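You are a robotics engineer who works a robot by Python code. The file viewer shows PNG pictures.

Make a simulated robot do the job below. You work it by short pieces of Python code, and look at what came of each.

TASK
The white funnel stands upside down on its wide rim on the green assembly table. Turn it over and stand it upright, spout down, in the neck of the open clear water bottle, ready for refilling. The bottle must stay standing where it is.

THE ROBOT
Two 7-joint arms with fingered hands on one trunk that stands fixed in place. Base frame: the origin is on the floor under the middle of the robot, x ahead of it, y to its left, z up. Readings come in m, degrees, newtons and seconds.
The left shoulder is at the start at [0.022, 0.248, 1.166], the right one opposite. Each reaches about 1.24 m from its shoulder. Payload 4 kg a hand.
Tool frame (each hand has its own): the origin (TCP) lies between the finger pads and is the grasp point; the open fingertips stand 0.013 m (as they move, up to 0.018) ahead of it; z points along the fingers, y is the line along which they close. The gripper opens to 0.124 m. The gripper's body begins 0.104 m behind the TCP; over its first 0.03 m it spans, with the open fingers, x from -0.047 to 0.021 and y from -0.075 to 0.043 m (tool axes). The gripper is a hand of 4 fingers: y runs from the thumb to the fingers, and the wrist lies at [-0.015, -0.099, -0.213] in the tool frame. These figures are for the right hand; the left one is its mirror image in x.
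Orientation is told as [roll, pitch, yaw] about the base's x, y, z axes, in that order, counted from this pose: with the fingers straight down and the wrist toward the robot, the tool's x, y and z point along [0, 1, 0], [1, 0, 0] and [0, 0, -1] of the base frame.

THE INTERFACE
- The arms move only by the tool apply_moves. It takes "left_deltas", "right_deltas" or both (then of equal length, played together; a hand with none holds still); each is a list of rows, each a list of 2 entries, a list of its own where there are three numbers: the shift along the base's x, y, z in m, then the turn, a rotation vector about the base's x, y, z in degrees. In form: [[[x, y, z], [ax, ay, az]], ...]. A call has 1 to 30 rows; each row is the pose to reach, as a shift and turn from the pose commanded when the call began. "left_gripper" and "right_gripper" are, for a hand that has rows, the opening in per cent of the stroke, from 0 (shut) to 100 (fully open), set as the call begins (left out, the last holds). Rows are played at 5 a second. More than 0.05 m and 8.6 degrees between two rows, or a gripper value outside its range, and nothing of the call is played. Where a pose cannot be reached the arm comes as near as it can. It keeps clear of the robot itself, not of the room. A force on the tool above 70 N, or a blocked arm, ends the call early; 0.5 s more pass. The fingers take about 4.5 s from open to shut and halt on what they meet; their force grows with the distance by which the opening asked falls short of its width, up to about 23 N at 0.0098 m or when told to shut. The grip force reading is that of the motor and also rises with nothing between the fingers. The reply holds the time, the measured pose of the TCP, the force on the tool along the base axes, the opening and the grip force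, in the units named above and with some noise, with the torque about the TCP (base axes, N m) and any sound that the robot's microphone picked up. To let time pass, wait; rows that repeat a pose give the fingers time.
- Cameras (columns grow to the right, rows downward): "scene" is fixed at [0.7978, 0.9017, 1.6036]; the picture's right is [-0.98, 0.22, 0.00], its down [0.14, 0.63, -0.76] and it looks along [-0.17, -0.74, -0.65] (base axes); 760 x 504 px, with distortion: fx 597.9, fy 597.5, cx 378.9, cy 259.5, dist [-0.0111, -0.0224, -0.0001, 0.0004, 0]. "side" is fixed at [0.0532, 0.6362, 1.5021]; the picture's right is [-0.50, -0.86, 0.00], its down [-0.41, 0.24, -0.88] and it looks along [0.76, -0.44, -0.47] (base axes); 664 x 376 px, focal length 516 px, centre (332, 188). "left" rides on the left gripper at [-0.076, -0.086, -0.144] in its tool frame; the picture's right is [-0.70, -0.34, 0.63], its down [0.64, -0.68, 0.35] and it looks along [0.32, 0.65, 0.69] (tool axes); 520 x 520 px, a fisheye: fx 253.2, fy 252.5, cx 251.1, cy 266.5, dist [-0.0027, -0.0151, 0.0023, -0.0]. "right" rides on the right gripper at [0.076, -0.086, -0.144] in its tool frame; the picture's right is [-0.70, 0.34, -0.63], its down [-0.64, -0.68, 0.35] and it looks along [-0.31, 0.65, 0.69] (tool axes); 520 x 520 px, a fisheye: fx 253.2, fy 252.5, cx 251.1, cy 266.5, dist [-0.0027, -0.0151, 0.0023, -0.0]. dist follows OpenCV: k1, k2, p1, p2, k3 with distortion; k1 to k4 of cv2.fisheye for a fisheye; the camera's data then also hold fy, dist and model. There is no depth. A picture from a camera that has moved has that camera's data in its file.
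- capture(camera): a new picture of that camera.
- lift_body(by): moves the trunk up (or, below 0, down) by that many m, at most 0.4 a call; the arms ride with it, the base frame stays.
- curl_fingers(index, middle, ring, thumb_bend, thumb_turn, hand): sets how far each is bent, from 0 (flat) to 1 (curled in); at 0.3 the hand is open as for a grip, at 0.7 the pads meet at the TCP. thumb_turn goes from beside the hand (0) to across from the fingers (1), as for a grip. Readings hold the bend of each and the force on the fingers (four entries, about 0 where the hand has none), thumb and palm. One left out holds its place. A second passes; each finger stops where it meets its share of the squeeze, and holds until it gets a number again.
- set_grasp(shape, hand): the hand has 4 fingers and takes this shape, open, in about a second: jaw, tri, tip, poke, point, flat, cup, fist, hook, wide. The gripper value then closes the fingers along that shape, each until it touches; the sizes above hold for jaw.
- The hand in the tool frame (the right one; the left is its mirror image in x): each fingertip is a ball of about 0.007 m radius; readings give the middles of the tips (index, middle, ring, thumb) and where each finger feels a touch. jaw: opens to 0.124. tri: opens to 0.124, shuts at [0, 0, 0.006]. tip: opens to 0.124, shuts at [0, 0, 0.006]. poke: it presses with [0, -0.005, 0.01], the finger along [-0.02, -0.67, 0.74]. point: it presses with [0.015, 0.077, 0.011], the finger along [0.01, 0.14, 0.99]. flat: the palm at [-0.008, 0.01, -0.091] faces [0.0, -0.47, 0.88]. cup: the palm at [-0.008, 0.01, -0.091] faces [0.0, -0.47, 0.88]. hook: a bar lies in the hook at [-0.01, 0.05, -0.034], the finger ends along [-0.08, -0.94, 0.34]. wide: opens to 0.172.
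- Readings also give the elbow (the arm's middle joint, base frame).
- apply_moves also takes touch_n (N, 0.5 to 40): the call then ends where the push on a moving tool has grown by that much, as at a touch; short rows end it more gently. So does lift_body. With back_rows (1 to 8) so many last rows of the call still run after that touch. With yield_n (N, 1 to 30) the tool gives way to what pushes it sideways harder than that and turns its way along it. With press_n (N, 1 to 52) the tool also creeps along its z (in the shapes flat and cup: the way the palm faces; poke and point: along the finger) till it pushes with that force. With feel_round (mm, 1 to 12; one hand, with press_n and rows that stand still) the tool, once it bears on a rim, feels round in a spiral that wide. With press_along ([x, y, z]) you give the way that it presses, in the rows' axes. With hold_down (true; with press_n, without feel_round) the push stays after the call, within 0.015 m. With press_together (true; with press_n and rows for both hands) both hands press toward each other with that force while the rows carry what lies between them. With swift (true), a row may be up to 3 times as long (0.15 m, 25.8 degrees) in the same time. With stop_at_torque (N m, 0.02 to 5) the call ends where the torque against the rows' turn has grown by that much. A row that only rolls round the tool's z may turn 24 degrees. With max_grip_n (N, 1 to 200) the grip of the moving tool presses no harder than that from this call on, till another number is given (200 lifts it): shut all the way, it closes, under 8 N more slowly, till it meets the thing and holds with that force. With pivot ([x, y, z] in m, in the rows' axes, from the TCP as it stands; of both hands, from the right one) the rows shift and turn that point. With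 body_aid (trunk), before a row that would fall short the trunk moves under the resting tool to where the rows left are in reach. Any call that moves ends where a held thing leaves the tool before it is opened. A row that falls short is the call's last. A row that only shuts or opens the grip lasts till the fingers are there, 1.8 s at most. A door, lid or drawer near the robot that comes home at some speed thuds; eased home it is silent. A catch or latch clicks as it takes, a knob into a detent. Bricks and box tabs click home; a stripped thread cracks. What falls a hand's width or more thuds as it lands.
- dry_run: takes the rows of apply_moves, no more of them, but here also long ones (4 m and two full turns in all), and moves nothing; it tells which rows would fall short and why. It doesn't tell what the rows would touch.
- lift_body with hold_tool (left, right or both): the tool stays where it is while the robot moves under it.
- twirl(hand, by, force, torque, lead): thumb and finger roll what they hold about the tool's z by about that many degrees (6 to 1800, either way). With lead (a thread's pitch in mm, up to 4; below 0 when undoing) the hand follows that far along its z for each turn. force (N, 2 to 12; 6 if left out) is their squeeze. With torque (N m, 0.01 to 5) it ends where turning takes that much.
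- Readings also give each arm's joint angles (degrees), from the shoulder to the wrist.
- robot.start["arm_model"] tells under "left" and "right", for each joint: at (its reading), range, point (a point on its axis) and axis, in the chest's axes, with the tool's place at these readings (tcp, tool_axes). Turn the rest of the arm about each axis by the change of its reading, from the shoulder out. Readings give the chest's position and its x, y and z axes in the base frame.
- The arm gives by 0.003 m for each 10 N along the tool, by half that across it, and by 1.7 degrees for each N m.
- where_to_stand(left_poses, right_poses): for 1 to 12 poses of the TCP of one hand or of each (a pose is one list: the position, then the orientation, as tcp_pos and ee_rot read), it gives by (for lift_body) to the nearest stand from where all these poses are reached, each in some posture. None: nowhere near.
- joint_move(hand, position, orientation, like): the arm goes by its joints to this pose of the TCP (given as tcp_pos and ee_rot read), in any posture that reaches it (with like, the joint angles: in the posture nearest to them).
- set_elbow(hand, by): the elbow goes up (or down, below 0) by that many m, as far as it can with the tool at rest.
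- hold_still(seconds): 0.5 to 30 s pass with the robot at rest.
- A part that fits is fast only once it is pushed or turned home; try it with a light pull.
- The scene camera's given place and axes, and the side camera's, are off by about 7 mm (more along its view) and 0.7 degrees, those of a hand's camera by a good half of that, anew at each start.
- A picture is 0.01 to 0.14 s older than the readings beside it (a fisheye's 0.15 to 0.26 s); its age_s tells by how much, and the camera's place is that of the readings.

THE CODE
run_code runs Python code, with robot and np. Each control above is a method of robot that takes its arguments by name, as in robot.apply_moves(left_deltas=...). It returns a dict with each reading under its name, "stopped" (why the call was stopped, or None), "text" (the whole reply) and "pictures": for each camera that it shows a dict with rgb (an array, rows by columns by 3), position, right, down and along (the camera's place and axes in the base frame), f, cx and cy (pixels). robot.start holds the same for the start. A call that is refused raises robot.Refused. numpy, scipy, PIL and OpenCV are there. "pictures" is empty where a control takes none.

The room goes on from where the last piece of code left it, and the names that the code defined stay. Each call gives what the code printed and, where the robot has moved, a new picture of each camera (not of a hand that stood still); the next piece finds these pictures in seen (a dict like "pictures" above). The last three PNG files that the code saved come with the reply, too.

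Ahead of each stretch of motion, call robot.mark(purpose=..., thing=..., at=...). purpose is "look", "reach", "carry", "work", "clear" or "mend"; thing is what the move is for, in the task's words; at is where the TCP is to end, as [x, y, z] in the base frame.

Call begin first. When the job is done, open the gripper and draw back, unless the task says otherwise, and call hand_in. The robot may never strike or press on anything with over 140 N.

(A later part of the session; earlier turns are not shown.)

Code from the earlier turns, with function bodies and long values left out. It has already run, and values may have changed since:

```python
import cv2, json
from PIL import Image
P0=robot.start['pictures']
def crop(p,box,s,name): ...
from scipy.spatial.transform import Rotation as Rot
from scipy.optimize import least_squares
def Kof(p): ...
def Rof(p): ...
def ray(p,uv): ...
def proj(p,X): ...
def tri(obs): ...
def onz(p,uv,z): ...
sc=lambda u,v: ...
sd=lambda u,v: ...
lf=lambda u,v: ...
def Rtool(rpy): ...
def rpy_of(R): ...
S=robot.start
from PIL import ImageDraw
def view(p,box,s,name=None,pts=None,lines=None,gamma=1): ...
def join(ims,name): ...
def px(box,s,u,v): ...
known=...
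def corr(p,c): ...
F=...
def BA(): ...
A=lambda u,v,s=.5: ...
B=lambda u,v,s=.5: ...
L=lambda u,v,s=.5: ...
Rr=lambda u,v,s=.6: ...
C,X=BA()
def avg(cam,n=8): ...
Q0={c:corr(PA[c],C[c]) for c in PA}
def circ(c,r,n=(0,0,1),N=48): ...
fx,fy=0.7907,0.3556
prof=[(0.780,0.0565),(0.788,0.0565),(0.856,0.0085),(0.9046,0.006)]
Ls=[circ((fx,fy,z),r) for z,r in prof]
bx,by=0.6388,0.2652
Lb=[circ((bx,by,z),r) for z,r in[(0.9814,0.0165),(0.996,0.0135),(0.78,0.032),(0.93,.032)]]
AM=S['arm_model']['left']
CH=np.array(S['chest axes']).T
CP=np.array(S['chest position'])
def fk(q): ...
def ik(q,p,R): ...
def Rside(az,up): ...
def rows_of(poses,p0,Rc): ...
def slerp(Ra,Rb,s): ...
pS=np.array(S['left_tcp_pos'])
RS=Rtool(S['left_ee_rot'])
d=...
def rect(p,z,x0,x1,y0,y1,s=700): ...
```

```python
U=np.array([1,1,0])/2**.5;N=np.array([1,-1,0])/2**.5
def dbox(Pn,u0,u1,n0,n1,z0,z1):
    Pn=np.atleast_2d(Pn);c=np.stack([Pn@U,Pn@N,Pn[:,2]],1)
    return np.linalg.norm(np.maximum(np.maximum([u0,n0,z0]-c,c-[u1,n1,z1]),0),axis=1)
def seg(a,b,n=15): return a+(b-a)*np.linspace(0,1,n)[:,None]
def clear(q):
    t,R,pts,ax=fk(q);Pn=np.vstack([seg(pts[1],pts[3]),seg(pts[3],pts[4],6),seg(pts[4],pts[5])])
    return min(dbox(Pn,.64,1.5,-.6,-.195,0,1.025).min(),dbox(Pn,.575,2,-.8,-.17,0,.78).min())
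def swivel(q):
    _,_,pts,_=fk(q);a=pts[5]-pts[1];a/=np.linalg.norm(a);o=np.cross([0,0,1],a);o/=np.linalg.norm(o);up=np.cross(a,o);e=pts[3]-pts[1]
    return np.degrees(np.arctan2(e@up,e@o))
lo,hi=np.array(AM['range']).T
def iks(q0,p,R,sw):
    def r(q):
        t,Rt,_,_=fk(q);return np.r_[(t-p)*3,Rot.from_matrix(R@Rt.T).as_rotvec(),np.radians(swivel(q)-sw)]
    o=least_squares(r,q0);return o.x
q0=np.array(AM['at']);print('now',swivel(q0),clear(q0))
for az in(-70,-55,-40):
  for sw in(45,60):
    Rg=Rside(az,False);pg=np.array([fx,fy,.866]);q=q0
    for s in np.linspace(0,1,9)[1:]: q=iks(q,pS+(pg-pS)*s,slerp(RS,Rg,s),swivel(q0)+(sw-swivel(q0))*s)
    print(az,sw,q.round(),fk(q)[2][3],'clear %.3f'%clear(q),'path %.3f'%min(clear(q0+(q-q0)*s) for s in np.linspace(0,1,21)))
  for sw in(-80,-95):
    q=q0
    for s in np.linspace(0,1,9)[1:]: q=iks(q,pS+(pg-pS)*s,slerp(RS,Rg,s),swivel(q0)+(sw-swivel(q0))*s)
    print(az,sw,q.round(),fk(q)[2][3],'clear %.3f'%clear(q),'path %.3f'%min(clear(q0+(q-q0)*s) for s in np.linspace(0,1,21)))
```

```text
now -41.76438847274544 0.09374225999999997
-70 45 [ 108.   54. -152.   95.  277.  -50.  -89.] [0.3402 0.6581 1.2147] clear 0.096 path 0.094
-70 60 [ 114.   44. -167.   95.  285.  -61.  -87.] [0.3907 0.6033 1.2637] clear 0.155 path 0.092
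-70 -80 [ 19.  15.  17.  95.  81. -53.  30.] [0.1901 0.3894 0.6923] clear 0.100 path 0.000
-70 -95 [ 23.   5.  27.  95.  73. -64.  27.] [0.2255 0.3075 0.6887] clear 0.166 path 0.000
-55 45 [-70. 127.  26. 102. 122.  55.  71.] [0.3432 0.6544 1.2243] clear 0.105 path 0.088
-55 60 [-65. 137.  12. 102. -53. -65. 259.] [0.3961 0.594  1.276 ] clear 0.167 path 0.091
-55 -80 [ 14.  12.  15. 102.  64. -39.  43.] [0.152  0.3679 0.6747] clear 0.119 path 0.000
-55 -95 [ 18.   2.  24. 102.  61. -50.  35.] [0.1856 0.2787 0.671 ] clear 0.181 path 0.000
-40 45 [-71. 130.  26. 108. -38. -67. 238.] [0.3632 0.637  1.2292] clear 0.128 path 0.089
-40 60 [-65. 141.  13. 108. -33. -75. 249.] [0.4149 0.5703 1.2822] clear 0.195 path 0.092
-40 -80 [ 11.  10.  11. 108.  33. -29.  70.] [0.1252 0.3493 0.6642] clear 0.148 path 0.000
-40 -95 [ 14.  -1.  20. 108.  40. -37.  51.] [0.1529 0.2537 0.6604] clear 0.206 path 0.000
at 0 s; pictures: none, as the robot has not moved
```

```python
CP0=CP.copy()
def wrap(q): return (np.array(q)+180)%360-180
def variants(q):
    out=[]
    for a in(0,1):
        for b in(0,1):
            v=np.array(q,float)
            if a: v[0]+=180;v[1]=180-v[1];v[2]+=180
            if b: v[4]+=180;v[5]=-v[5];v[6]+=180
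            out.append(wrap(v))
    return out
def margin(q): return min((q-lo).min(),(hi-q).min())
for dz in(-.15,0,.15):
  CP=CP0+[0,0,dz]
  for az in(-85,-60,-38):
    Rg=Rside(az,False);q=np.array([90,55,-120,100,-90,-40,-90.])
    for sw in(20,30,40):
        q=iks(q,pg,Rg,sw);v=[x for x in variants(q) if x[1]<90]
        print(dz,az,sw,v[0].round(),v[1][4:].round(),fk(q)[2][3],'clear %.3f'%clear(q))
    q=np.array([14,12,15,102,64,-39,43.])
    for sw in(-65,-80,-95):
        q=iks(q,pg,Rg,sw);print(dz,az,sw,q.round(),fk(q)[2][3],'clear %.3f'%clear(q))
CP=CP0.copy()
print(robot.where_to_stand(left_poses=[[fx,fy,.866,-90,0,45],[bx,by,1.02]+list(rpy_of(Rside(0,True)))])['text'])
```

```text
-0.15 -85 20 [ 104.   66. -123.   93. -134.  -32.  -48.] [ 46.  32. 132.] [0.2579 0.7122 1.0397] clear 0.000
-0.15 -85 30 [ 116.   62. -141.   93. -121.  -38.  -56.] [ 59.  38. 124.] [0.2793 0.6949 1.0917] clear 0.008
-0.15 -85 40 [ 123.   56. -154.   93. -111.  -45.  -61.] [ 69.  45. 119.] [0.3035 0.6691 1.1387] clear 0.049
-0.15 -85 -65 [ 29.  30.   6.  93.  96. -58.  38.] [0.2489 0.5144 0.6286] clear 0.011
-0.15 -85 -80 [ 31.  20.  15.  93.  86. -69.  38.] [0.2799 0.436  0.6028] clear 0.084
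-0.15 -85 -95 [ 35.  10.  25.  93.  77. -80.  36.] [0.3171 0.3562 0.599 ] clear 0.164
-0.15 -60 20 [ 110.   69. -129.  108.  -61.  -28. -118.] [119.  28.  62.] [0.2289 0.7251 1.0517] clear 0.000
-0.15 -60 30 [ 123.   64. -148.  108.  -62.  -36. -111.] [118.  36.  69.] [0.254  0.7051 1.1102] clear 0.003
-0.15 -60 40 [ 130.   57. -160.  108.  -61.  -43. -104.] [119.  43.  76.] [0.2816 0.6752 1.163 ] clear 0.050
-0.15 -60 -65 [ 21.  28.   7. 108.  62. -41.  66.] [0.194  0.4956 0.5898] clear 0.026
-0.15 -60 -80 [ 23.  16.  15. 108.  59. -52.  57.] [0.224  0.4049 0.5608] clear 0.102
-0.15 -60 -95 [ 27.   5.  24. 108.  55. -62.  49.] [0.2618 0.3126 0.5566] clear 0.180
-0.15 -38 20 [ 109.   67. -130.  117.  -26.  -53. -148.] [154.  53.  32.] [0.2516 0.7142 1.0567] clear 0.000
-0.15 -38 30 [ 122.   61. -146.  117.  -27.  -57. -138.] [153.  57.  42.] [0.2773 0.6907 1.1182] clear 0.025
-0.15 -38 40 [ 129.   53. -158.  117.  -27.  -61. -129.] [153.  61.  51.] [0.3045 0.6564 1.1739] clear 0.078
-0.15 -38 -65 [ 18.  25.   2. 117.  14. -41. 103.] [0.1758 0.4725 0.5704] clear 0.063
-0.15 -38 -80 [ 19.  13.  10. 117.  21. -45.  85.] [0.1961 0.3732 0.5399] clear 0.140
-0.15 -38 -95 [ 22.   1.  19. 117.  25. -50.  68.] [0.2252 0.2714 0.5354] clear 0.216
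0 -85 20 [  81.   63. -109.   85. -135.  -38.  -55.] [ 45.  38. 125.] [0.2814 0.6948 1.0952] clear 0.007
0 -85 30 [  93.   60. -127.   85. -123.  -43.  -62.] [ 57.  43. 118.] [0.3089 0.6826 1.1401] clear 0.041
0 -85 40 [ 101.   55. -142.   85. -112.  -50.  -66.] [ 68.  50. 114.] [0.3382 0.6623 1.1807] clear 0.080
0 -85 -65 [ 23.  27.   6.  85. 102. -57.  21.] [0.2112 0.4835 0.7402] clear 0.028
0 -85 -80 [ 25.  17.  16.  85.  91. -68.  22.] [0.2358 0.4096 0.7179] clear 0.092
0 -85 -95 [ 28.   8.  27.  85.  81. -78.  21.] [0.2694 0.336  0.7146] clear 0.161
0 -60 20 [  82.   66. -112.  100.  -75.  -34. -113.] [105.  34.  67.] [0.2537 0.7111 1.1048] clear 0.000
0 -60 30 [  97.   62. -132.  100.  -72.  -42. -109.] [108.  42.  71.] [0.2874 0.6966 1.1554] clear 0.036
0 -60 40 [ 106.   57. -147.  100.  -68.  -49. -105.] [112.  49.  75.] [0.3225 0.6725 1.2011] clear 0.080
0 -60 -65 [ 13.  24.   6. 100.  75. -32.  44.] [0.1406 0.4621 0.7048] clear 0.046
0 -60 -80 [ 16.  13.  16. 100.  71. -44.  38.] [0.1636 0.3749 0.6797] clear 0.111
0 -60 -95 [ 19.   3.  25. 100.  65. -55.  32.] [0.1983 0.2881 0.676 ] clear 0.175
0 -38 20 [  84.   64. -116.  108.  -41.  -56. -142.] [139.  56.  38.] [0.2762 0.6995 1.1074] clear 0.012
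0 -38 30 [  97.   59. -134.  108.  -39.  -62. -134.] [141.  62.  46.] [0.3126 0.6809 1.1602] clear 0.060
0 -38 40 [ 106.   53. -148.  108.  -37.  -67. -127.] [143.  67.  53.] [0.3491 0.6518 1.208 ] clear 0.108
0 -38 -65 [  9.  22.   1. 108.  11. -24. 102.] [0.1095 0.4428 0.6896] clear 0.088
0 -38 -80 [ 11.  10.  10. 108.  27. -28.  75.] [0.1227 0.3472 0.6633] clear 0.152
0 -38 -95 [ 14.  -1.  20. 108.  36. -35.  54.] [0.1493 0.2508 0.6595] clear 0.210
0.15 -85 20 [  63.   55.  -99.   71. -139.  -46.  -58.] [ 41.  46. 122.] [0.3038 0.6523 1.145 ] clear 0.047
0.15 -85 30 [  72.   53. -115.   71. -127.  -50.  -63.] [ 53.  50. 117.] [0.332  0.6446 1.1794] clear 0.078
0.15 -85 40 [  80.   50. -129.   71. -117.  -55.  -67.] [ 63.  55. 113.] [0.3612 0.6299 1.2105] clear 0.111
0.15 -85 -65 [ 21.  23.   4.  71. 110. -59.   2.] [0.2038 0.456  0.873 ] clear 0.086
0.15 -85 -80 [ 23.  15.  16.  71.  97. -68.   4.] [0.2218 0.3931 0.8559] clear 0.116
0.15 -85 -95 [ 26.   7.  28.  71.  85. -77.   4.] [0.2495 0.3314 0.8534] clear 0.165
0.15 -60 20 [  62.   59. -101.   87.  -88.  -39. -105.] [92. 39. 75.] [0.2734 0.6755 1.1544] clear 0.032
0.15 -60 30 [  74.   57. -118.   87.  -82.  -47. -104.] [98. 47. 76.] [0.3099 0.6656 1.1944] clear 0.070
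0.15 -60 40 [  83.   53. -134.   87.  -76.  -54. -102.] [104.  54.  78.] [0.3469 0.647  1.2305] clear 0.106
0.15 -60 -65 [ 11.  21.   4.  87. 100. -29.  12.] [0.1205 0.4339 0.8381] clear 0.077
0.15 -60 -80 [ 12.  11.  15.  87.  88. -39.  13.] [0.1374 0.3558 0.8183] clear 0.123
0.15 -60 -95 [ 16.   2.  26.  87.  79. -50.  11.] [0.1674 0.2791 0.8154] clear 0.174
0.15 -38 20 [  65.   57. -107.   95.  -53.  -58. -134.] [127.  58.  46.] [0.2916 0.665  1.1562] clear 0.052
0.15 -38 30 [  76.   54. -123.   95.  -49.  -64. -128.] [131.  64.  52.] [0.3319 0.6506 1.198 ] clear 0.092
0.15 -38 40 [  85.   49. -137.   95.  -45.  -69. -122.] [135.  69.  58.] [0.3716 0.6266 1.2359] clear 0.135
0.15 -38 -65 [  6.  19.  -1.  95.   8.  -7. 101.] [0.0811 0.4168 0.8255] clear 0.112
0.15 -38 -80 [  7.   8.  10.  95.  53. -14.  45.] [0.0891 0.3299 0.8047] clear 0.161
0.15 -38 -95 [  9.  -2.  20.  95.  62. -24.  26.] [0.1124 0.2434 0.8017] clear 0.209
by: 0.0
at 0 s; pictures: scene, side
```

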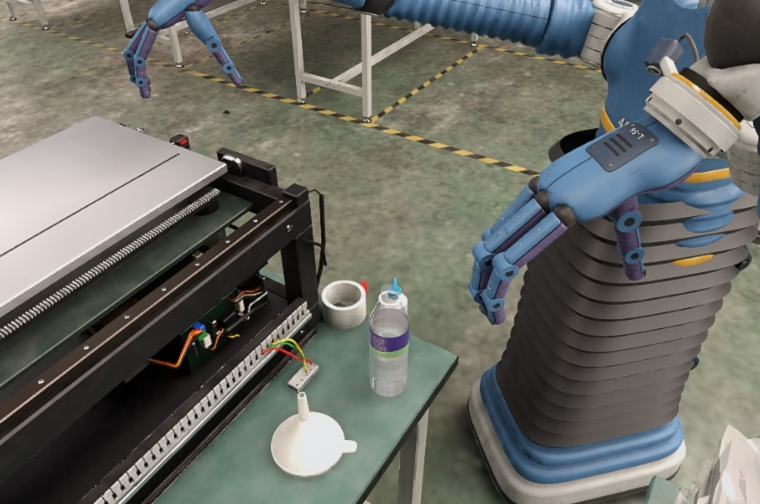

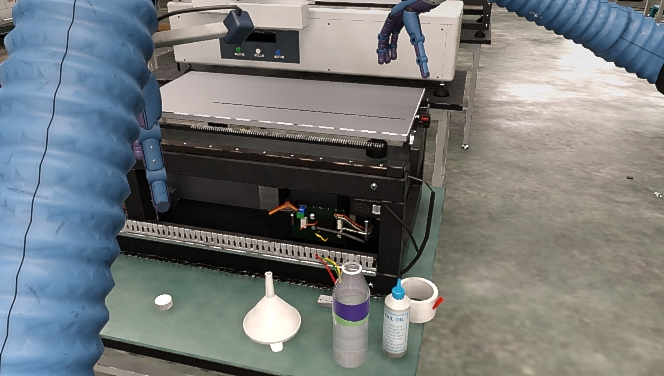

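```python
CP=CP0+[0,0,.15]
def ss(t,a=0,b=1): s=np.clip((t-a)/(b-a),0,1);return s*s*(3-2*s)
def rz(a): return Rot.from_euler('z',a,degrees=True).as_matrix()
t0,Rt0,_,_=fk(q0);q1=q0
for s in np.linspace(0,1,11): q1=ik(q1,t0-[0,0,.15*s],Rt0)
print('after lift',q1.round(),fk(q1)[2][3],clear(q1),swivel(q1))
azg=-42;Rg=Rside(azg,False)
ppre=pg-Rg[:,2]*.07+[0,0,.07]
qa=iks([85,49,-137,95,-45,-69,-122.],ppre,Rg,38)
for qq in variants(qa)[:2]:
    print('pre',qq.round(),clear(qq))
    for s in np.linspace(0,1,9):
        q=q1+(qq-q1)*s;t,R,pts,_=fk(q);print('  ',t,rpy_of(R).round(),pts[3],'%.3f'%clear(q))
q=qa
for s in np.linspace(0,1,6): q=ik(q,ppre+(pg-ppre)*s,Rg)
print('grasp',q.round(),clear(q),swivel(q));qg=q
h7=np.array([0,.602,.799])
for azp in(0,20,32):
  q=qg;print('azp',azp)
  pe=np.array([bx,by,1.06])
  for i,s in enumerate(np.linspace(0,1,41)):
    R=rz((azp-(azg+74))*ss(s,.2,1))@Rg@Rot.from_rotvec(-np.pi*h7/np.linalg.norm(h7)*ss(s,.1,.9)).as_matrix()
    p=pg+(pe-pg)*[ss(s,.5,1),ss(s,.5,1),ss(s,0,.7)]
    q=ik(q,p,R)
    if i%8==0:print('  ',q.round(),fk(q)[2][3],'%.3f %.0f'%(clear(q),swivel(q)))
CP=CP0.copy()
```

```text
after lift [ 33.  97. -13. 119.  86. -68.  29.] [0.0243 0.7644 1.3847] 0.3689642364967011 -3.8254238736698274
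pre [  93.   61. -140.  105.  -53.  -63. -123.] 0.0990393099028516
   [0.5576 0.5665 1.2729] [ 0. -0.  0.] [0.0243 0.7644 1.3847] 0.369
   [0.5856 0.64   1.186 ] [ 22.   4. -12.] [0.0424 0.768  1.3419] 0.324
   [0.6145 0.6883 1.1167] [ 42.  15. -23.] [0.0686 0.7669 1.305 ] 0.279
   [0.6504 0.7062 1.0699] [ 62.  33. -32.] [0.1014 0.7616 1.2759] 0.212
   [0.6933 0.6891 1.0432] [ 87.  55. -32.] [0.1388 0.7525 1.2563] 0.160
   [0.7352 0.6367 1.0278] [148.  72.   5.] [0.1786 0.7405 1.2472] 0.124
   [0.763  0.5574 1.011 ] [-137.   58.   57.] [0.2188 0.7262 1.2491] 0.105
   [0.7652 0.4706 0.9817] [-109.   30.   60.] [0.2571 0.7103 1.2621] 0.099
   [0.7387 0.4024 0.936 ] [-90.  -0.  48.] [0.2916 0.6932 1.2858] 0.099
pre [  93.   61. -140.  105.  127.   63.   57.] 0.09901629921277214
   [0.5576 0.5665 1.2729] [ 0. -0.  0.] [0.0243 0.7644 1.3847] 0.369
   [0.6011 0.5142 1.2053] [-18.  -4.   0.] [0.0424 0.768  1.3419] 0.324
   [0.6399 0.4567 1.1537] [-36.  -7.   3.] [0.0686 0.7669 1.305 ] 0.279
   [0.6736 0.4038 1.1124] [-52.  -7.   9.] [0.1014 0.7616 1.2759] 0.212
   [0.702  0.3623 1.0744] [-66.  -5.  15.] [0.1388 0.7525 1.2563] 0.160
   [0.7237 0.3374 1.035 ] [-77.  -1.  22.] [0.1786 0.7405 1.2472] 0.124
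   [0.7375 0.3335 0.9942] [-84.   2.  30.] [0.2188 0.7262 1.2491] 0.105
   [0.7425 0.3547 0.9577] [-88.   3.  39.] [0.2571 0.7103 1.2621] 0.099
   [0.7386 0.4026 0.9359] [-90.   0.  48.] [0.2916 0.6932 1.2858] 0.099
grasp [  85.   50. -137.   94.  -49.  -66. -120.] 0.1301774181235388 40.582598952347475
azp 0
   [  85.   50. -137.   94.  -49.  -66. -120.] [0.3669 0.6313 1.2375] 0.130 41
   [  87.   53. -136.   97.  -49.  -64. -115.] [0.3532 0.6458 1.2524] 0.133 38
   [  85.   58. -126.  102.  -52.  -55.  -72.] [0.3178 0.6726 1.2513] 0.129 28
   [  83.   65. -113.  112.  -56.  -42.  -11.] [0.2672 0.7039 1.2539] 0.138 18
   [  78.   72. -106.  125.  -59.  -33.   34.] [0.206  0.732  1.2551] 0.137 12
   [  76.   75. -105.  131.  -63.  -31.   42.] [0.1844 0.7397 1.2555] 0.135 12
azp 20
   [  85.   50. -137.   94.  -49.  -66. -120.] [0.3669 0.6313 1.2375] 0.130 41
   [  87.   53. -136.   97.  -49.  -64. -115.] [0.3532 0.6458 1.2524] 0.133 38
   [  85.   57. -125.  103.  -48.  -58.  -75.] [0.321  0.6698 1.2478] 0.131 27
   [  80.   62. -111.  114.  -43.  -52.  -23.] [0.2854 0.6916 1.2404] 0.141 15
   [  74.   66. -102.  128.  -39.  -54.   14.] [0.2466 0.7103 1.2281] 0.138 9
   [  71.   67. -101.  135.  -40.  -57.   19.] [0.2379 0.7129 1.2204] 0.134 7
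azp 32
   [  85.   50. -137.   94.  -49.  -66. -120.] [0.3669 0.6313 1.2375] 0.130 41
   [  87.   53. -136.   97.  -49.  -64. -115.] [0.3532 0.6458 1.2524] 0.133 38
   [  84.   57. -125.  104.  -46.  -60.  -76.] [0.3232 0.6679 1.2456] 0.132 27
   [  79.   60. -109.  114.  -38.  -59.  -27.] [0.2984 0.682  1.2309] 0.143 14
   [ 71.  62. -98. 128. -33. -67.   8.] [0.276 0.69  1.206] 0.135 5
   [ 68.  61. -98. 135. -34. -73.  12.] [0.2767 0.6855 1.1904] 0.126 3
at 0 s; pictures: none, as the robot has not moved
```

```python
HS=[]
def addseg(a,b,r,n=5):
    for p in seg(np.array(a,float),np.array(b,float),n):HS.append(list(p)+[r])
for x in(-.01,.01,.03):
    addseg((x,.07,.005),(x,.08,-.04),.011);addseg((x,.08,-.04),(x,.03,-.10),.015);addseg((x,.03,-.10),(x,-.025,-.14),.022)
addseg((0,-.07,0),(0,-.05,-.05),.012);addseg((0,-.05,-.05),(0,-.03,-.11),.024)
addseg((.015,-.06,-.16),(.015,-.11,-.225),.055)
addseg((-.076,-.086,-.144),(-.075,-.11,-.175),.028,3)
HS=np.array(HS)
def envd(Pn,r):
    def cyl(c,R,z1): return np.hypot(np.maximum(np.linalg.norm(Pn[:,:2]-c,axis=1)-R,0),np.maximum(Pn[:,2]-z1,0))
    b=np.minimum(cyl([bx,by],.033,.955),cyl([bx,by],.017,.998))
    o=cyl([.6095,.186],.022,.947)
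    m=np.minimum(dbox(Pn,.58,2,.445,1,0,1.095),dbox(Pn,.6,2,.42,1,0,.88))
    t=dbox(Pn,.515,2.5,.19,1.2,0,.78)
    return np.array([(x-r).min() for x in(b,o,m,t)]).round(3)
def handd(p,R): return envd(p+HS[:,:3]@R.T,HS[:,3])
CP=CP0+[0,0,.15]
for azg in(-48,):
  Rg=Rside(azg,False)
  ppre=pg+[0.0,0.03,.11]
  qa=iks([88,49,-139,95,135,69,58.],ppre,Rg,38);print(qa.round())
  for qs in(q0,q1):
    print()
    for s in np.linspace(0,1,11):
        q=qs+(qa-qs)*s;t,R,pts,_=fk(q);print('  ',t,rpy_of(R).round(),pts[3],'%.3f'%clear(q),handd(t,R))
CP=CP0.copy()
```

```text
[  99.   58. -142.  101.  125.   55.   63.]

   [0.5576 0.5665 1.4229] [ 0. -0.  0.] [0.1896 0.7394 1.2687] 0.244 [0.491 0.575 0.499 0.642]
   [0.6303 0.4894 1.3797] [-9. -4. -6.] [0.208  0.7327 1.2681] 0.243 [0.42  0.504 0.392 0.586]
   [0.6838 0.4109 1.3348] [-19.  -7.  -9.] [0.2255 0.7256 1.2682] 0.243 [0.346 0.424 0.3   0.537]
   [0.7218 0.3389 1.2902] [-31.  -9.  -9.] [0.2418 0.7185 1.2694] 0.244 [0.278 0.352 0.216 0.488]
   [0.7491 0.2803 1.2463] [-43.  -9.  -7.] [0.2569 0.7113 1.2716] 0.247 [0.227 0.294 0.143 0.443]
   [0.7701 0.2401 1.202 ] [-54.  -8.  -2.] [0.2706 0.7044 1.2749] 0.250 [0.188 0.247 0.083 0.394]
   [0.7874 0.2217 1.1557] [-65.  -6.   4.] [0.2829 0.698  1.2797] 0.239 [0.156 0.209 0.028 0.343]
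   [0.801  0.2273 1.107 ] [-74.  -3.  12.] [0.2936 0.6921 1.2858] 0.221 [ 0.118  0.175 -0.008  0.29 ]
   [0.8085 0.2576 1.0576] [-81.  -1.  21.] [0.3028 0.6868 1.2936] 0.202 [0.079 0.15  0.01  0.232]
   [0.8063 0.3116 1.0118] [-86.   1.  31.] [0.3104 0.6822 1.3031] 0.178 [0.078 0.144 0.062 0.174]
   [0.7907 0.3856 0.976 ] [-90.  -0.  42.] [0.3165 0.6782 1.3145] 0.149 [0.081 0.168 0.13  0.138]

   [0.5576 0.5665 1.2729] [ 0. -0.  0.] [0.0243 0.7644 1.3847] 0.369 [0.374 0.463 0.42  0.497]
   [0.5944 0.5286 1.2192] [-15.  -3.   1.] [0.0394 0.7678 1.3478] 0.330 [0.315 0.406 0.353 0.434]
   [0.6296 0.4845 1.1758] [-29.  -5.   3.] [0.061  0.7677 1.3152] 0.295 [0.261 0.344 0.289 0.376]
   [0.6624 0.4391 1.1405] [-43.  -6.   6.] [0.0881 0.7642 1.2882] 0.255 [0.194 0.28  0.231 0.332]
   [0.6923 0.3967 1.1102] [-55.  -5.  10.] [0.1195 0.7578 1.268 ] 0.207 [0.136 0.225 0.179 0.298]
   [0.7187 0.361  1.082 ] [-66.  -3.  15.] [0.1537 0.7487 1.2553] 0.171 [0.09  0.181 0.138 0.265]
   [0.7413 0.335  1.054 ] [-74.  -0.  19.] [0.1892 0.7375 1.2508] 0.147 [0.058 0.149 0.109 0.233]
   [0.7598 0.3219 1.0262] [-80.   2.  24.] [0.2247 0.7244 1.2546] 0.135 [0.044 0.13  0.093 0.202]
   [0.7741 0.3248 1.0007] [-85.   3.  30.] [0.2586 0.71   1.2667] 0.134 [0.05  0.126 0.092 0.174]
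   [0.7844 0.3458 0.982 ] [-88.   3.  36.] [0.2896 0.6945 1.2868] 0.140 [0.059 0.139 0.106 0.148]
   [0.7907 0.3856 0.976 ] [-90.  -0.  42.] [0.3165 0.6782 1.3145] 0.149 [0.081 0.168 0.13  0.138]
at 0 s; pictures: none, as the robot has not moved
```

```python
robot.mark(purpose='reach',thing='white funnel',at=[fx,fy,0.866])
r=robot.lift_body(by=0.15,hold_tool='both');print(r['text'])
r=robot.set_grasp(shape='tri',hand='left');print(r['text'])
```

```text
t: 2.9
left_tcp_pos: [0.5646, 0.5718, 1.2655]
left_ee_rot: [-0.1, 0.2, 0.0]
left_contact_force: [-0.6, 0.1, 0.3]
left_wrist_torque: [0.01, 0.02, 0.02]
left_gripper_width: 0.1235
left_grasp_force: 0.0
left_shape: jaw
left_bend: [0.3, 0.3, 0.3, 0.3, 0.98]
left_finger forces: [0.0, 0.0, 0.0, 0.0, 0.0, 0.0]
left_fingertips: [[-0.008, 0.068, 0.0046], [0.0092, 0.0691, 0.0047], [0.0258, 0.0702, 0.0008], [-0.0003, -0.0688, 0.0009]]
left_joint angles: [33.7, 90.3, -13.4, 117.3, 82.4, -75.0, 28.2]
left_elbow: [0.0421, 0.7685, 1.3319]
right_tcp_pos: [0.8855, -0.0091, 1.2305]
right_ee_rot: [-0.1, 0.2, 0.0]
right_contact_force: [0.2, -0.4, 0.5]
right_wrist_torque: [0.01, -0.03, 0.03]
right_gripper_width: 0.124
right_grasp_force: 0.1
right_shape: jaw
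right_bend: [0.3, 0.3, 0.3, 0.3, 0.98]
right_finger forces: [0.1, 0.0, 0.1, 0.0, 0.1, 0.0]
right_fingertips: [[0.008, 0.0693, 0.0046], [-0.0083, 0.0693, 0.0049], [-0.0261, 0.0703, -0.0003], [-0.0007, -0.0688, 0.0013]]
right_joint angles: [90.5, 21.6, -75.7, 80.2, -123.1, 83.7, -123.9]
right_elbow: [0.509, -0.4054, 1.3305]
trunk travel left (down, up): [-0.474, 0.003]
chest position: [-0.0232, 0.0041, 1.3151]
chest axes: [[1.0, 0.0, -0.0046], [-0.0001, 1.0, -0.0035], [0.0046, 0.0035, 1.0]]
t: 3.8
left_tcp_pos: [0.5639, 0.5703, 1.2675]
left_ee_rot: [-0.1, 0.1, 0.1]
left_contact_force: [0.4, 0.5, 0.7]
left_wrist_torque: [-0.01, -0.01, 0.01]
left_gripper_width: 0.1236
left_grasp_force: 0.1
left_shape: tri
left_bend: [0.3, 0.3, 0.94, 0.3, 0.98]
left_finger forces: [0.1, 0.0, 0.0, 0.0, 0.0, 0.1]
left_fingertips: [[-0.009, 0.0694, 0.005], [0.0092, 0.0691, 0.0047], [0.023, -0.0108, -0.0649], [-0.0003, -0.0688, 0.0009]]
left_joint angles: [33.7, 90.3, -13.3, 117.3, 82.4, -75.1, 28.3]
left_elbow: [0.0421, 0.7685, 1.3319]
right_tcp_pos: [0.8845, -0.0094, 1.2311]
right_ee_rot: [-0.1, 0.1, 0.0]
right_contact_force: [-1.0, -0.4, 0.1]
right_wrist_torque: [0.01, 0.0, 0.03]
right_gripper_width: 0.124
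right_grasp_force: 0.1
right_shape: jaw
right_bend: [0.3, 0.3, 0.3, 0.3, 0.98]
right_finger forces: [0.1, 0.0, 0.0, 0.1, 0.0, 0.0]
right_fingertips: [[0.008, 0.0693, 0.0046], [-0.0083, 0.0693, 0.0049], [-0.0261, 0.0703, -0.0003], [-0.0007, -0.0688, 0.0013]]
right_joint angles: [90.6, 21.6, -75.7, 80.2, -123.1, 83.8, -123.9]
right_elbow: [0.509, -0.4054, 1.3305]
trunk travel left (down, up): [-0.474, 0.003]
chest position: [-0.0233, 0.0041, 1.3152]
chest axes: [[1.0, 0.0, -0.0044], [0.0, 1.0, -0.0035], [0.0044, 0.0035, 1.0]]
at 4 s; pictures: scene, side
```

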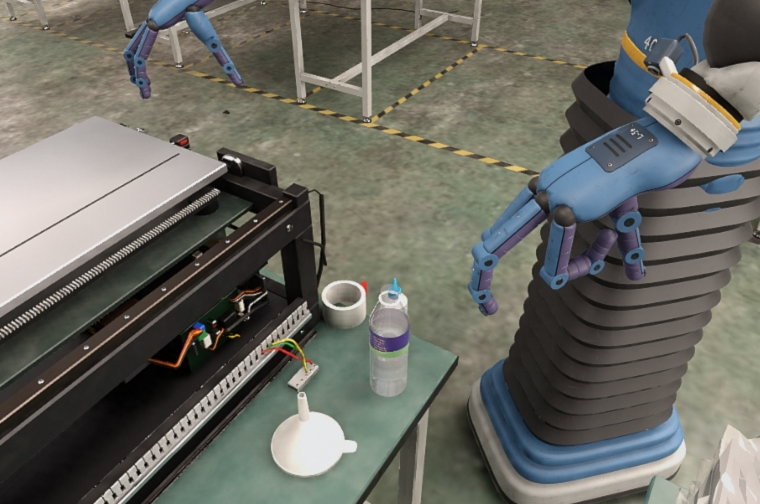

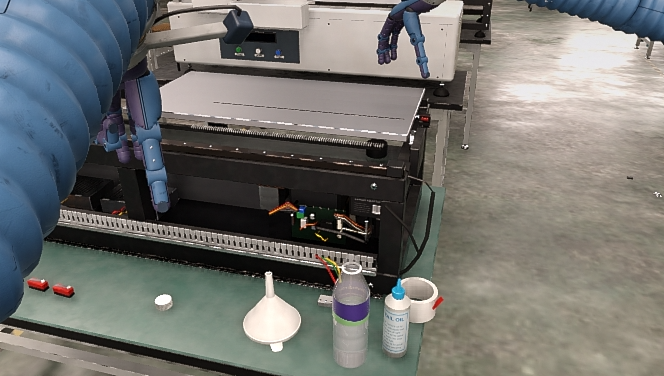

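```python
CH0=CH.copy();CH1=np.array(r['chest axes']).T;CP1=np.array(r['chest position'])
CP=CP0.copy();t0,Rt0,_,_=fk(q0);q=q0
for s in np.linspace(0,1,16):
    CP=CP0+(CP1-CP0)*s;CH=CH0+(CH1-CH0)*s;q=ik(q,t0,Rt0)
q1=np.array(r['left_joint angles'])
print('minnorm',q.round(1),swivel(q),'actual',q1,swivel(q1),fk(q1)[0],fk(q1)[2][3])
for azg in(-42,-48):
  Rg=Rside(azg,False)
  ppre=pg+[0.005,0.025,.11]
  qa=iks([88,49,-139,95,135,69,58.],ppre,Rg,39);print(azg,qa.round())
  for s in np.linspace(0,1,11):
        q=q1+(qa-q1)*s;t,R,pts,_=fk(q);print('  ',t,rpy_of(R).round(),pts[3],'%.3f'%clear(q),handd(t,R))
  q=qa
  for s in np.linspace(0,1,6): q=ik(q,ppre+(pg-ppre)*s,Rg)
  print('grasp',q.round(),clear(q),swivel(q),handd(pg,Rg))
```

```text
minnorm [ 27.9  91.7  -8.4 117.5  83.  -73.6  28.5] -10.124220835060141 actual [ 33.7  90.3 -13.3 117.3  82.4 -75.1  28.3] -11.753570468586213 [0.5589 0.5664 1.2726] [0.0434 0.7682 1.3319]
-42 [  96.   55. -143.  101.  134.   60.   58.]
   [0.5589 0.5664 1.2726] [ 0. -0.  0.] [0.0434 0.7682 1.3319] 0.314 [0.374 0.463 0.419 0.496]
   [0.6012 0.5077 1.22  ] [-15.  -3.  -2.] [0.065  0.7665 1.303 ] 0.283 [0.298 0.39  0.333 0.43 ]
   [0.6373 0.4454 1.1801] [-30.  -5.  -2.] [0.0911 0.7619 1.2788] 0.256 [0.239 0.32  0.256 0.377]
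   [0.6687 0.3864 1.1498] [-44.  -6.   1.] [0.1206 0.7547 1.2603] 0.236 [0.169 0.252 0.19  0.342]
   [0.6967 0.3361 1.1243] [-57.  -6.   5.] [0.1523 0.7452 1.2481] 0.205 [0.117 0.199 0.133 0.312]
   [0.722 0.298 1.099] [-68.  -3.  10.] [0.1853 0.7338 1.2427] 0.177 [0.085 0.16  0.088 0.283]
   [0.7449 0.2752 1.0709] [-76.  -0.  16.] [0.2183 0.7209 1.2443] 0.159 [0.064 0.133 0.061 0.25 ]
   [0.7646 0.2703 1.04  ] [-82.   3.  22.] [0.2501 0.7069 1.253 ] 0.152 [0.049 0.116 0.052 0.215]
   [0.7804 0.2857 1.0094] [-86.   4.  30.] [0.2799 0.6921 1.2686] 0.153 [0.045 0.114 0.061 0.175]
   [0.7911 0.3227 0.9854] [-88.   4.  39.] [0.3064 0.6768 1.2908] 0.159 [0.056 0.13  0.09  0.146]
   [0.7957 0.3806 0.976 ] [-90.   0.  48.] [0.329  0.6611 1.3193] 0.165 [0.084 0.168 0.13  0.134]
grasp [  84.   47. -141.   92.  132.   67.   63.] 0.14444672473893416 44.12246195897694 [0.062 0.145 0.097 0.026]
-48 [  95.   56. -142.   99.  126.   55.   64.]
   [0.5589 0.5664 1.2726] [ 0. -0.  0.] [0.0434 0.7682 1.3319] 0.314 [0.374 0.463 0.419 0.496]
   [0.602  0.5137 1.2196] [-14.  -3.  -1.] [0.0644 0.7666 1.3037] 0.284 [0.303 0.395 0.337 0.43 ]
   [0.6394 0.457  1.1775] [-28.  -5.  -0.] [0.0896 0.7622 1.2802] 0.258 [0.243 0.326 0.262 0.375]
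   [0.6719 0.4022 1.1438] [-42.  -5.   2.] [0.1181 0.7554 1.2621] 0.238 [0.173 0.258 0.197 0.336]
   [0.7003 0.3542 1.1149] [-54.  -5.   6.] [0.1489 0.7464 1.25  ] 0.207 [0.117 0.203 0.141 0.302]
   [0.7252 0.3167 1.0873] [-65.  -3.  10.] [0.1809 0.7356 1.2445] 0.177 [0.078 0.161 0.098 0.27 ]
   [0.7468 0.2931 1.059 ] [-73.  -0.  15.] [0.2129 0.7234 1.2458] 0.157 [0.054 0.132 0.072 0.238]
   [0.7651 0.2859 1.0299] [-80.   2.  21.] [0.2439 0.7102 1.254 ] 0.149 [0.044 0.116 0.06  0.206]
   [0.7798 0.2976 1.0028] [-84.   4.  27.] [0.2729 0.6962 1.2688] 0.148 [0.051 0.115 0.066 0.174]
   [0.7902 0.3294 0.9826] [-87.   3.  35.] [0.2989 0.6818 1.2901] 0.152 [0.059 0.132 0.09  0.146]
   [0.7957 0.3806 0.976 ] [-90.   0.  42.] [0.3211 0.6671 1.3176] 0.157 [0.083 0.168 0.124 0.135]
grasp [  84.   48. -141.   90.  125.   63.   68.] 0.1355185149268288 44.47072749435347 [0.064 0.144 0.093 0.029]
at 4 s; pictures: none, as the robot has not moved
```

```python
azg=-46;Rg=Rside(azg,False)
ppre=pg+[-0.005,0.075,.15]
qa=iks([88,49,-139,95,135,69,58.],ppre,Rg,38);print(qa.round())
worst=9;wc=9
for s in np.linspace(0,1,21):
    q=q1+(qa-q1)*s;t,R,pts,_=fk(q);worst=min(worst,handd(t,R).min());wc=min(wc,clear(q))
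q=qa
for s in np.linspace(0,1,6): q=ik(q,ppre+(pg-ppre)*s,Rg);print(q.round(),clear(q))
print(worst,wc)
def show(r):
    print('stopped:',r['stopped'])
    for k,v in r.items():
        if k.startswith('left') or not(k.startswith('right') or k in('text','pictures','stopped','chest axes')): print(' ',k,v)
if worst>.065 and wc>.12 and margin(qa)>2:
    r=robot.joint_move(hand='left',position=ppre.tolist(),orientation=rpy_of(Rg).tolist(),like=qa.tolist());show(r)
```

```text
[ 102.   61. -146.  101.  125.   52.   64.]
[ 102.   61. -146.  101.  125.   52.   64.] 0.1485377622758989
[  98.   58. -145.  100.  126.   55.   65.] 0.14479955245979353
[  95.   56. -145.   98.  126.   58.   65.] 0.14246076890115963
[  91.   53. -144.   96.  127.   61.   66.] 0.14137187244675017
[  88.   50. -143.   94.  127.   63.   66.] 0.14141007102885206
[  84.   48. -142.   91.  128.   65.   66.] 0.1424637944516511
0.062 0.1485377622758989
at 4 s; pictures: none, as the robot has not moved
```

```python
qa=iks(qa,ppre,Rg,35);print(qa.round())
worst=9;wc=9
for s in np.linspace(0,1,21):
    q=q1+(qa-q1)*s;t,R,pts,_=fk(q);worst=min(worst,handd(t,R).min());wc=min(wc,clear(q))
print(worst,wc)
if worst>.055 and wc>.12 and margin(qa)>4:
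    r=robot.joint_move(hand='left',position=ppre.tolist(),orientation=rpy_of(Rg).tolist(),like=qa.tolist());show(r)
    print(clear(r['left_joint angles']),swivel(r['left_joint angles']))
```

```text
[  99.   63. -141.  101.  124.   50.   63.]
0.069 0.14081777729638817
stopped: None
  t 9.5
  left_tcp_pos [0.7867, 0.4307, 1.0164]
  left_ee_rot [-89.9, 0.1, 43.7]
  left_contact_force [0.2, 0.9, 0.8]
  left_wrist_torque [-0.03, 0.03, -0.02]
  left_gripper_width 0.1236
  left_grasp_force 0.1
  left_shape tri
  left_bend [0.3, 0.3, 0.95, 0.3, 0.98]
  left_finger forces [0.1, 0.0, 0.0, 0.1, 0.1, 0.0]
  left_fingertips [[-0.009, 0.0694, 0.005], [0.0092, 0.0691, 0.0047], [0.024, -0.011, -0.0666], [-0.0003, -0.0688, 0.0009]]
  left_joint angles [95.4, 65.7, -134.6, 102.0, 123.7, 47.4, 59.3]
  left_elbow [0.2499, 0.7086, 1.3168]
  trunk travel left (down, up) [-0.474, 0.003]
  chest position [-0.0236, 0.0037, 1.3176]
0.1322645314548331 30.455335617886213
at 10 s; pictures: scene, left, side
```

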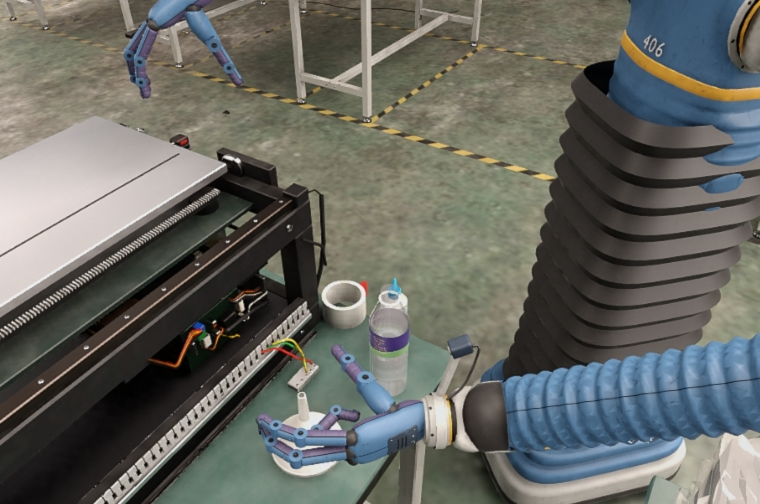

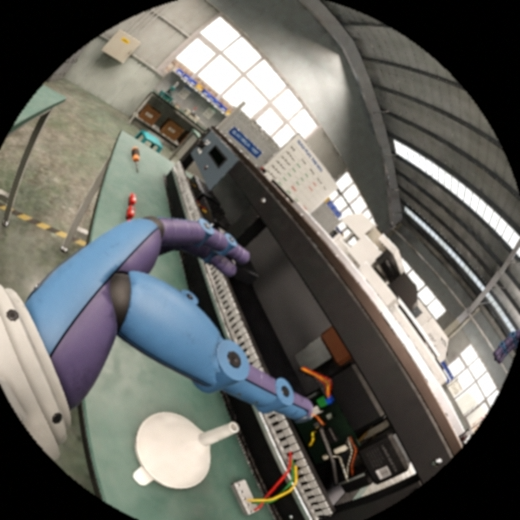

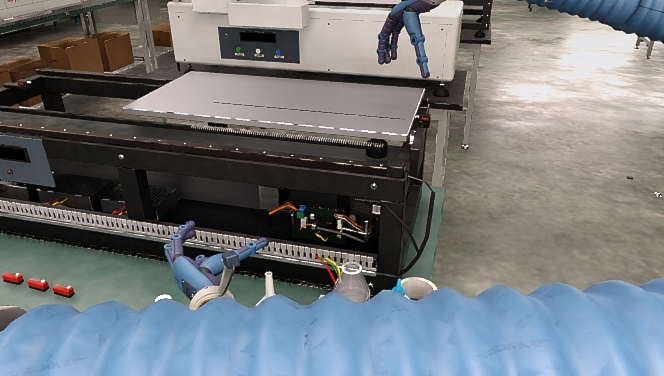

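```python
def snap(n=5,cs=('scene','side','left')):
    out={};st=[]
    for c in cs:
        rs=[robot.capture(camera=c) for _ in range(n)];ps=[x['pictures'][c] for x in rs];st+=[x for x in rs if 'left_tcp_pos' in x]
        p=dict(ps[0]); p['rgb']=np.mean([np.array(q['rgb'],float) for q in ps],0).round().astype('uint8')
        for k in('position','right','down','along'): p[k]=np.mean([q[k] for q in ps],0)
        out[c]=p
    if not st: st=[r];print('no readings in capture')
    pos=np.mean([x['left_tcp_pos'] for x in st],0);R=Rot.from_matrix([Rtool(x['left_ee_rot']) for x in st]).mean().as_matrix()
    tp=pos+np.mean([x['left_fingertips'] for x in st],0)@R.T
    return out,pos,R,tp
P1,p1,R1,tp1=snap();Q={c:corr(P1[c],C[c]) for c in P1};print(p1,rpy_of(R1))
prof=[(0.780,0.0565),(0.787,0.0565),(0.853,0.008),(0.9046,0.006)]
Ls=[circ((fx,fy,z),r_) for z,r_ in prof]
view(Q['left'],(120,395,260,500),7,'a.png',lines=Ls)
view(Q['scene'],(245,335,375,445),8,'b.png',pts=tp1)
view(Q['side'],(160,210,290,290),8,'c.png',pts=tp1)
```

```text
no readings in capture
[0.7867 0.4307 1.0164] [-89.9   0.1  43.7]
at 10 s; pictures: a.png, b.png, c.png
```

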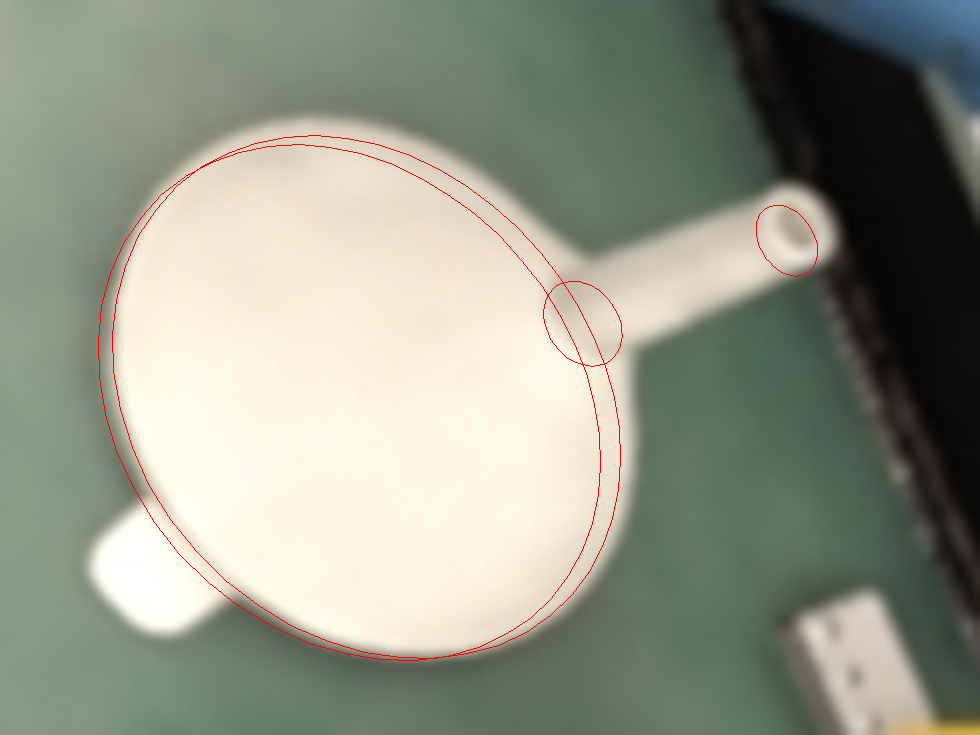

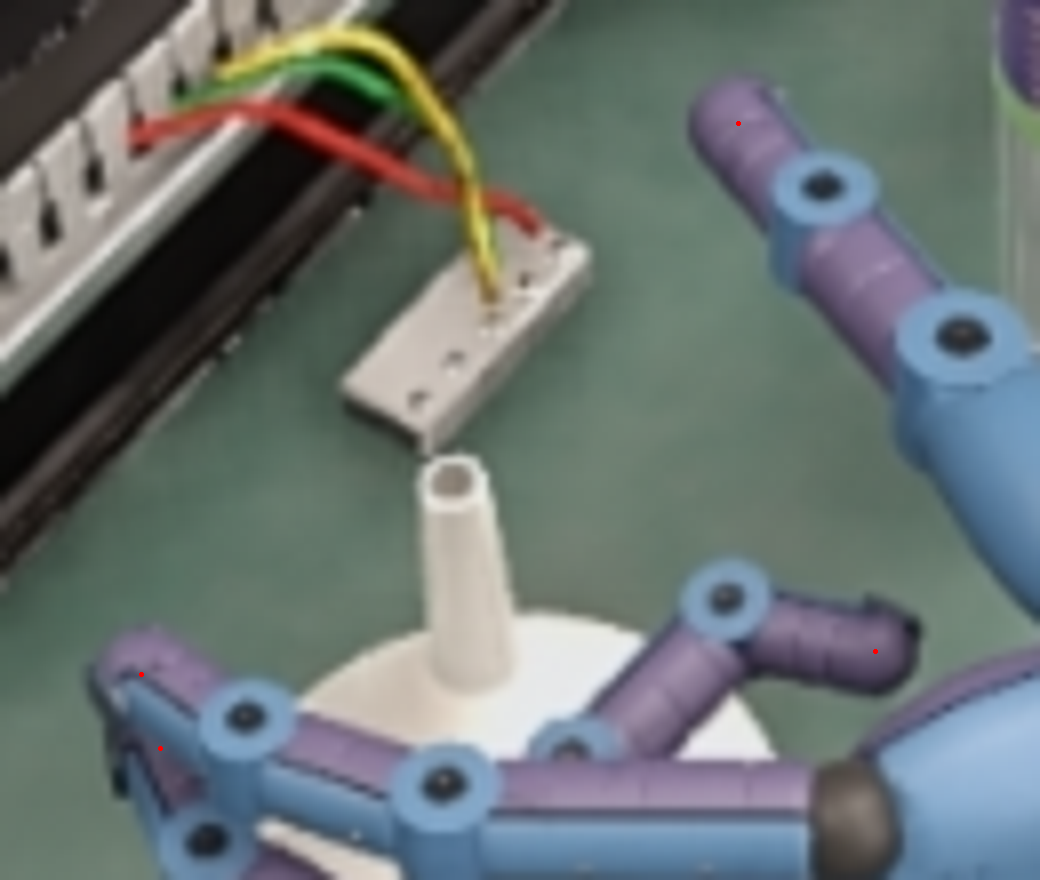

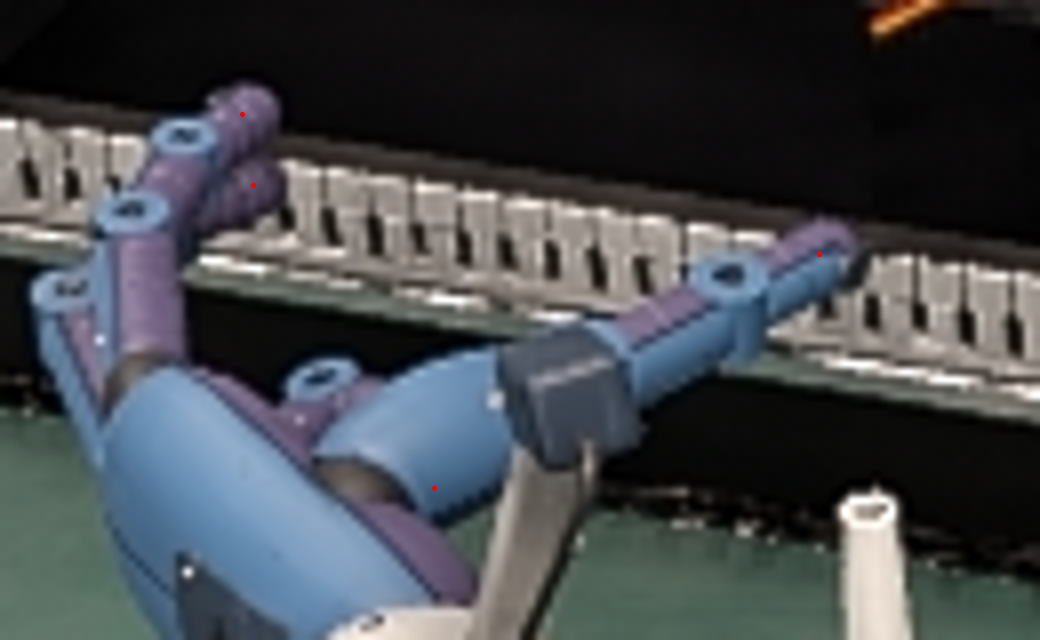

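```python
known+=[('scene',P1['scene'],tp1[3],px((245,335),8,737,123),.7),('scene',P1['scene'],tp1[0],px((245,335),8,143,676),.8),
('side',P1['side'],tp1[0],px((160,210),8,248,113),.7),('side',P1['side'],tp1[3],px((160,210),8,824,250),.7)]
F['spout'].append(('left',P1['left'],px((120,395),7,797,229),.8))
F['rimc'].append(('left',P1['left'],px((120,395),7,364,396),3))
import io,contextlib
with contextlib.redirect_stdout(io.StringIO()): C,X=BA()
print(X['spout'],X['neckring'],C['left'])
fx,fy=X['spout'][:2];bx,by=X['neckring'][:2]
pc,Rc=ppre.copy(),Rg.copy()
pg=np.array([fx,fy,.866])-Rg[:,2]*.007
poses=[(pc+(pg-pc)*[ss(s,0,.65),ss(s,0,.65),ss(s)],Rg) for s in np.linspace(0,1,14)[1:]]
q=r['left_joint angles']
for p,R in poses:q=ik(q,p,R)
print(q.round(),clear(q))
def go(poses,**k):
    global pc,Rc,r
    r=robot.apply_moves(left_deltas=rows_of(poses,pc,Rc),**k)
    if r['stopped'] is None: pc,Rc=poses[-1][0].copy(),poses[-1][1].copy()
    else: pc,Rc=np.array(r['left_tcp_pos']),Rtool(r['left_ee_rot'])
    show(r);print('cmd',pc,rpy_of(Rc),'clear %.3f swivel %.0f'%(clear(r['left_joint angles']),swivel(r['left_joint angles'])))
print(robot.dry_run(left_deltas=rows_of(poses,pc,Rc))['text'])
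if clear(q)>.105:
    robot.mark(purpose='reach',thing='white funnel',at=pg.tolist())
    go(poses,left_gripper=36)
```

```text
[0.7909 0.3562 0.9056] [0.6389 0.2655 0.9814] [-0.0029 -0.0071 -0.0028  0.0024 -0.001  -0.0011]
[  80.   52. -134.   91.  124.   61.   63.] 0.11036483160975401
every row is in reach
left fingertips at the last pose, as now bent (base frame): [[0.839, 0.406, 0.875], [0.839, 0.406, 0.857], [0.732, 0.402, 0.842], [0.737, 0.313, 0.866]]
stopped: None
  t 12.4
  left_tcp_pos [0.7867, 0.3604, 0.8671]
  left_ee_rot [-90.1, 0.0, 44.2]
  left_contact_force [0.2, 1.2, 0.4]
  left_wrist_torque [0.01, 0.01, 0.01]
  left_gripper_width 0.0442
  left_grasp_force 0.1
  left_shape tri
  left_bend [0.56, 0.56, 0.95, 0.55, 1.0]
  left_finger forces [0.0, 0.0, 0.0, 0.1, 0.0, 0.1]
  left_fingertips [[-0.0076, 0.0288, 0.005], [0.0095, 0.0292, 0.0053], [0.0233, -0.0101, -0.0673], [0.0003, -0.031, 0.0071]]
  left_joint angles [72.6, 55.6, -122.1, 92.3, 120.9, 56.3, 58.6]
  left_elbow [0.3072, 0.6605, 1.2065]
  left joints allow a turn about the tool's z of [360.0, -190.0]
  trunk travel left (down, up) [-0.474, 0.003]
  chest position [-0.0223, 0.0042, 1.3177]
cmd [0.7861 0.3612 0.866 ] [-90.   0.  44.] clear 0.079 swivel 30
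at 12 s; pictures: scene, left, side
```

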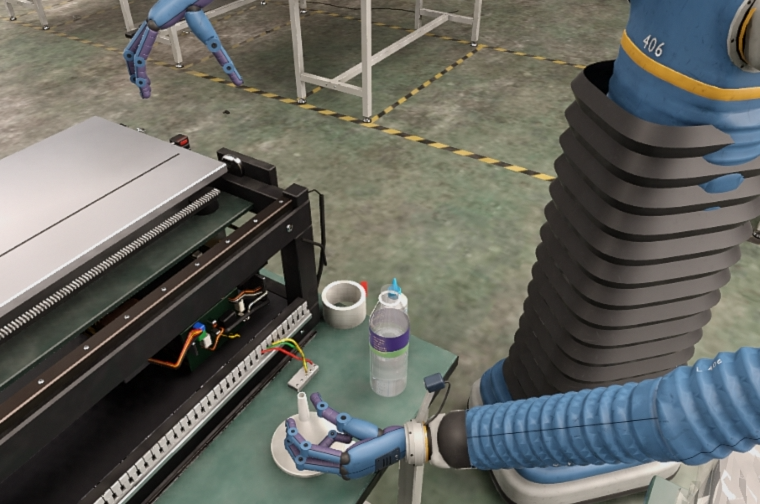

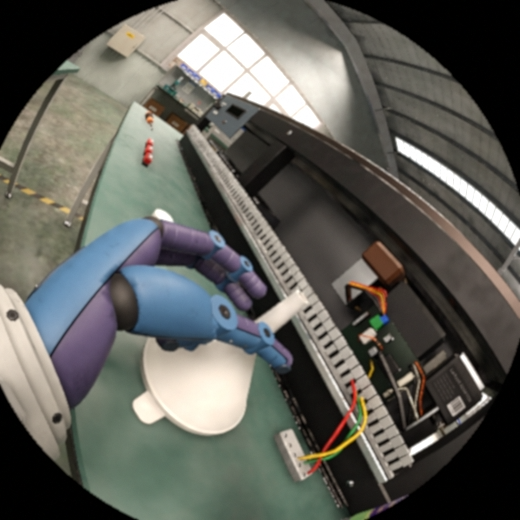

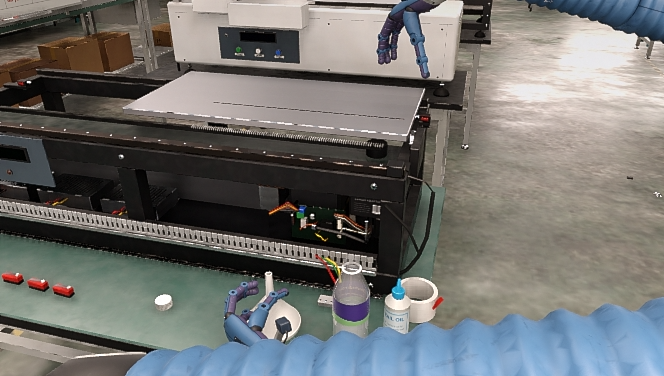

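```python
CAMT=None
def tool_from_cam(p):
    return p['position']-Rof(p).T@CAMT[1], Rof(p).T@CAMT[0]
# camera-to-tool link from start data
CAMT=(Rof(P0['left'])@RS, Rof(P0['left'])@(P0['left']['position']-pS))
def snap(n=6,cs=('scene','side','left')):
    out={c:avg(c,n) for c in cs}
    pos,R=tool_from_cam(out['left']);Uu,_,V=np.linalg.svd(R);R=Uu@V
    return out,pos,R,pos+np.array(r['left_fingertips'])@R.T
print('cam in tool',RS.T@(P0['left']['position']-pS))
P2,p2,R2,tp2=snap();Q={c:corr(P2[c],C[c]) for c in P2};print(p2,rpy_of(R2))
print('spout in tool',R2.T@(np.array([fx,fy,.866])-p2))
Ls=[circ((fx,fy,z),r_) for z,r_ in prof]
view(Q['left'],(190,250,330,390),7,'a.png',lines=Ls,pts=tp2)
join([view(Q['scene'],(275,380,345,460),10,pts=tp2,lines=Ls),view(Q['side'],(225,260,305,330),10,pts=tp2,lines=Ls)],'b.png')
```

```text
cam in tool [-0.0764 -0.087  -0.1447]
[0.7866 0.3618 0.867 ] [-90.14    -0.0987  44.1807]
spout in tool [ 0.0011 -0.0008  0.007 ]
at 12 s; pictures: a.png, b.png
```

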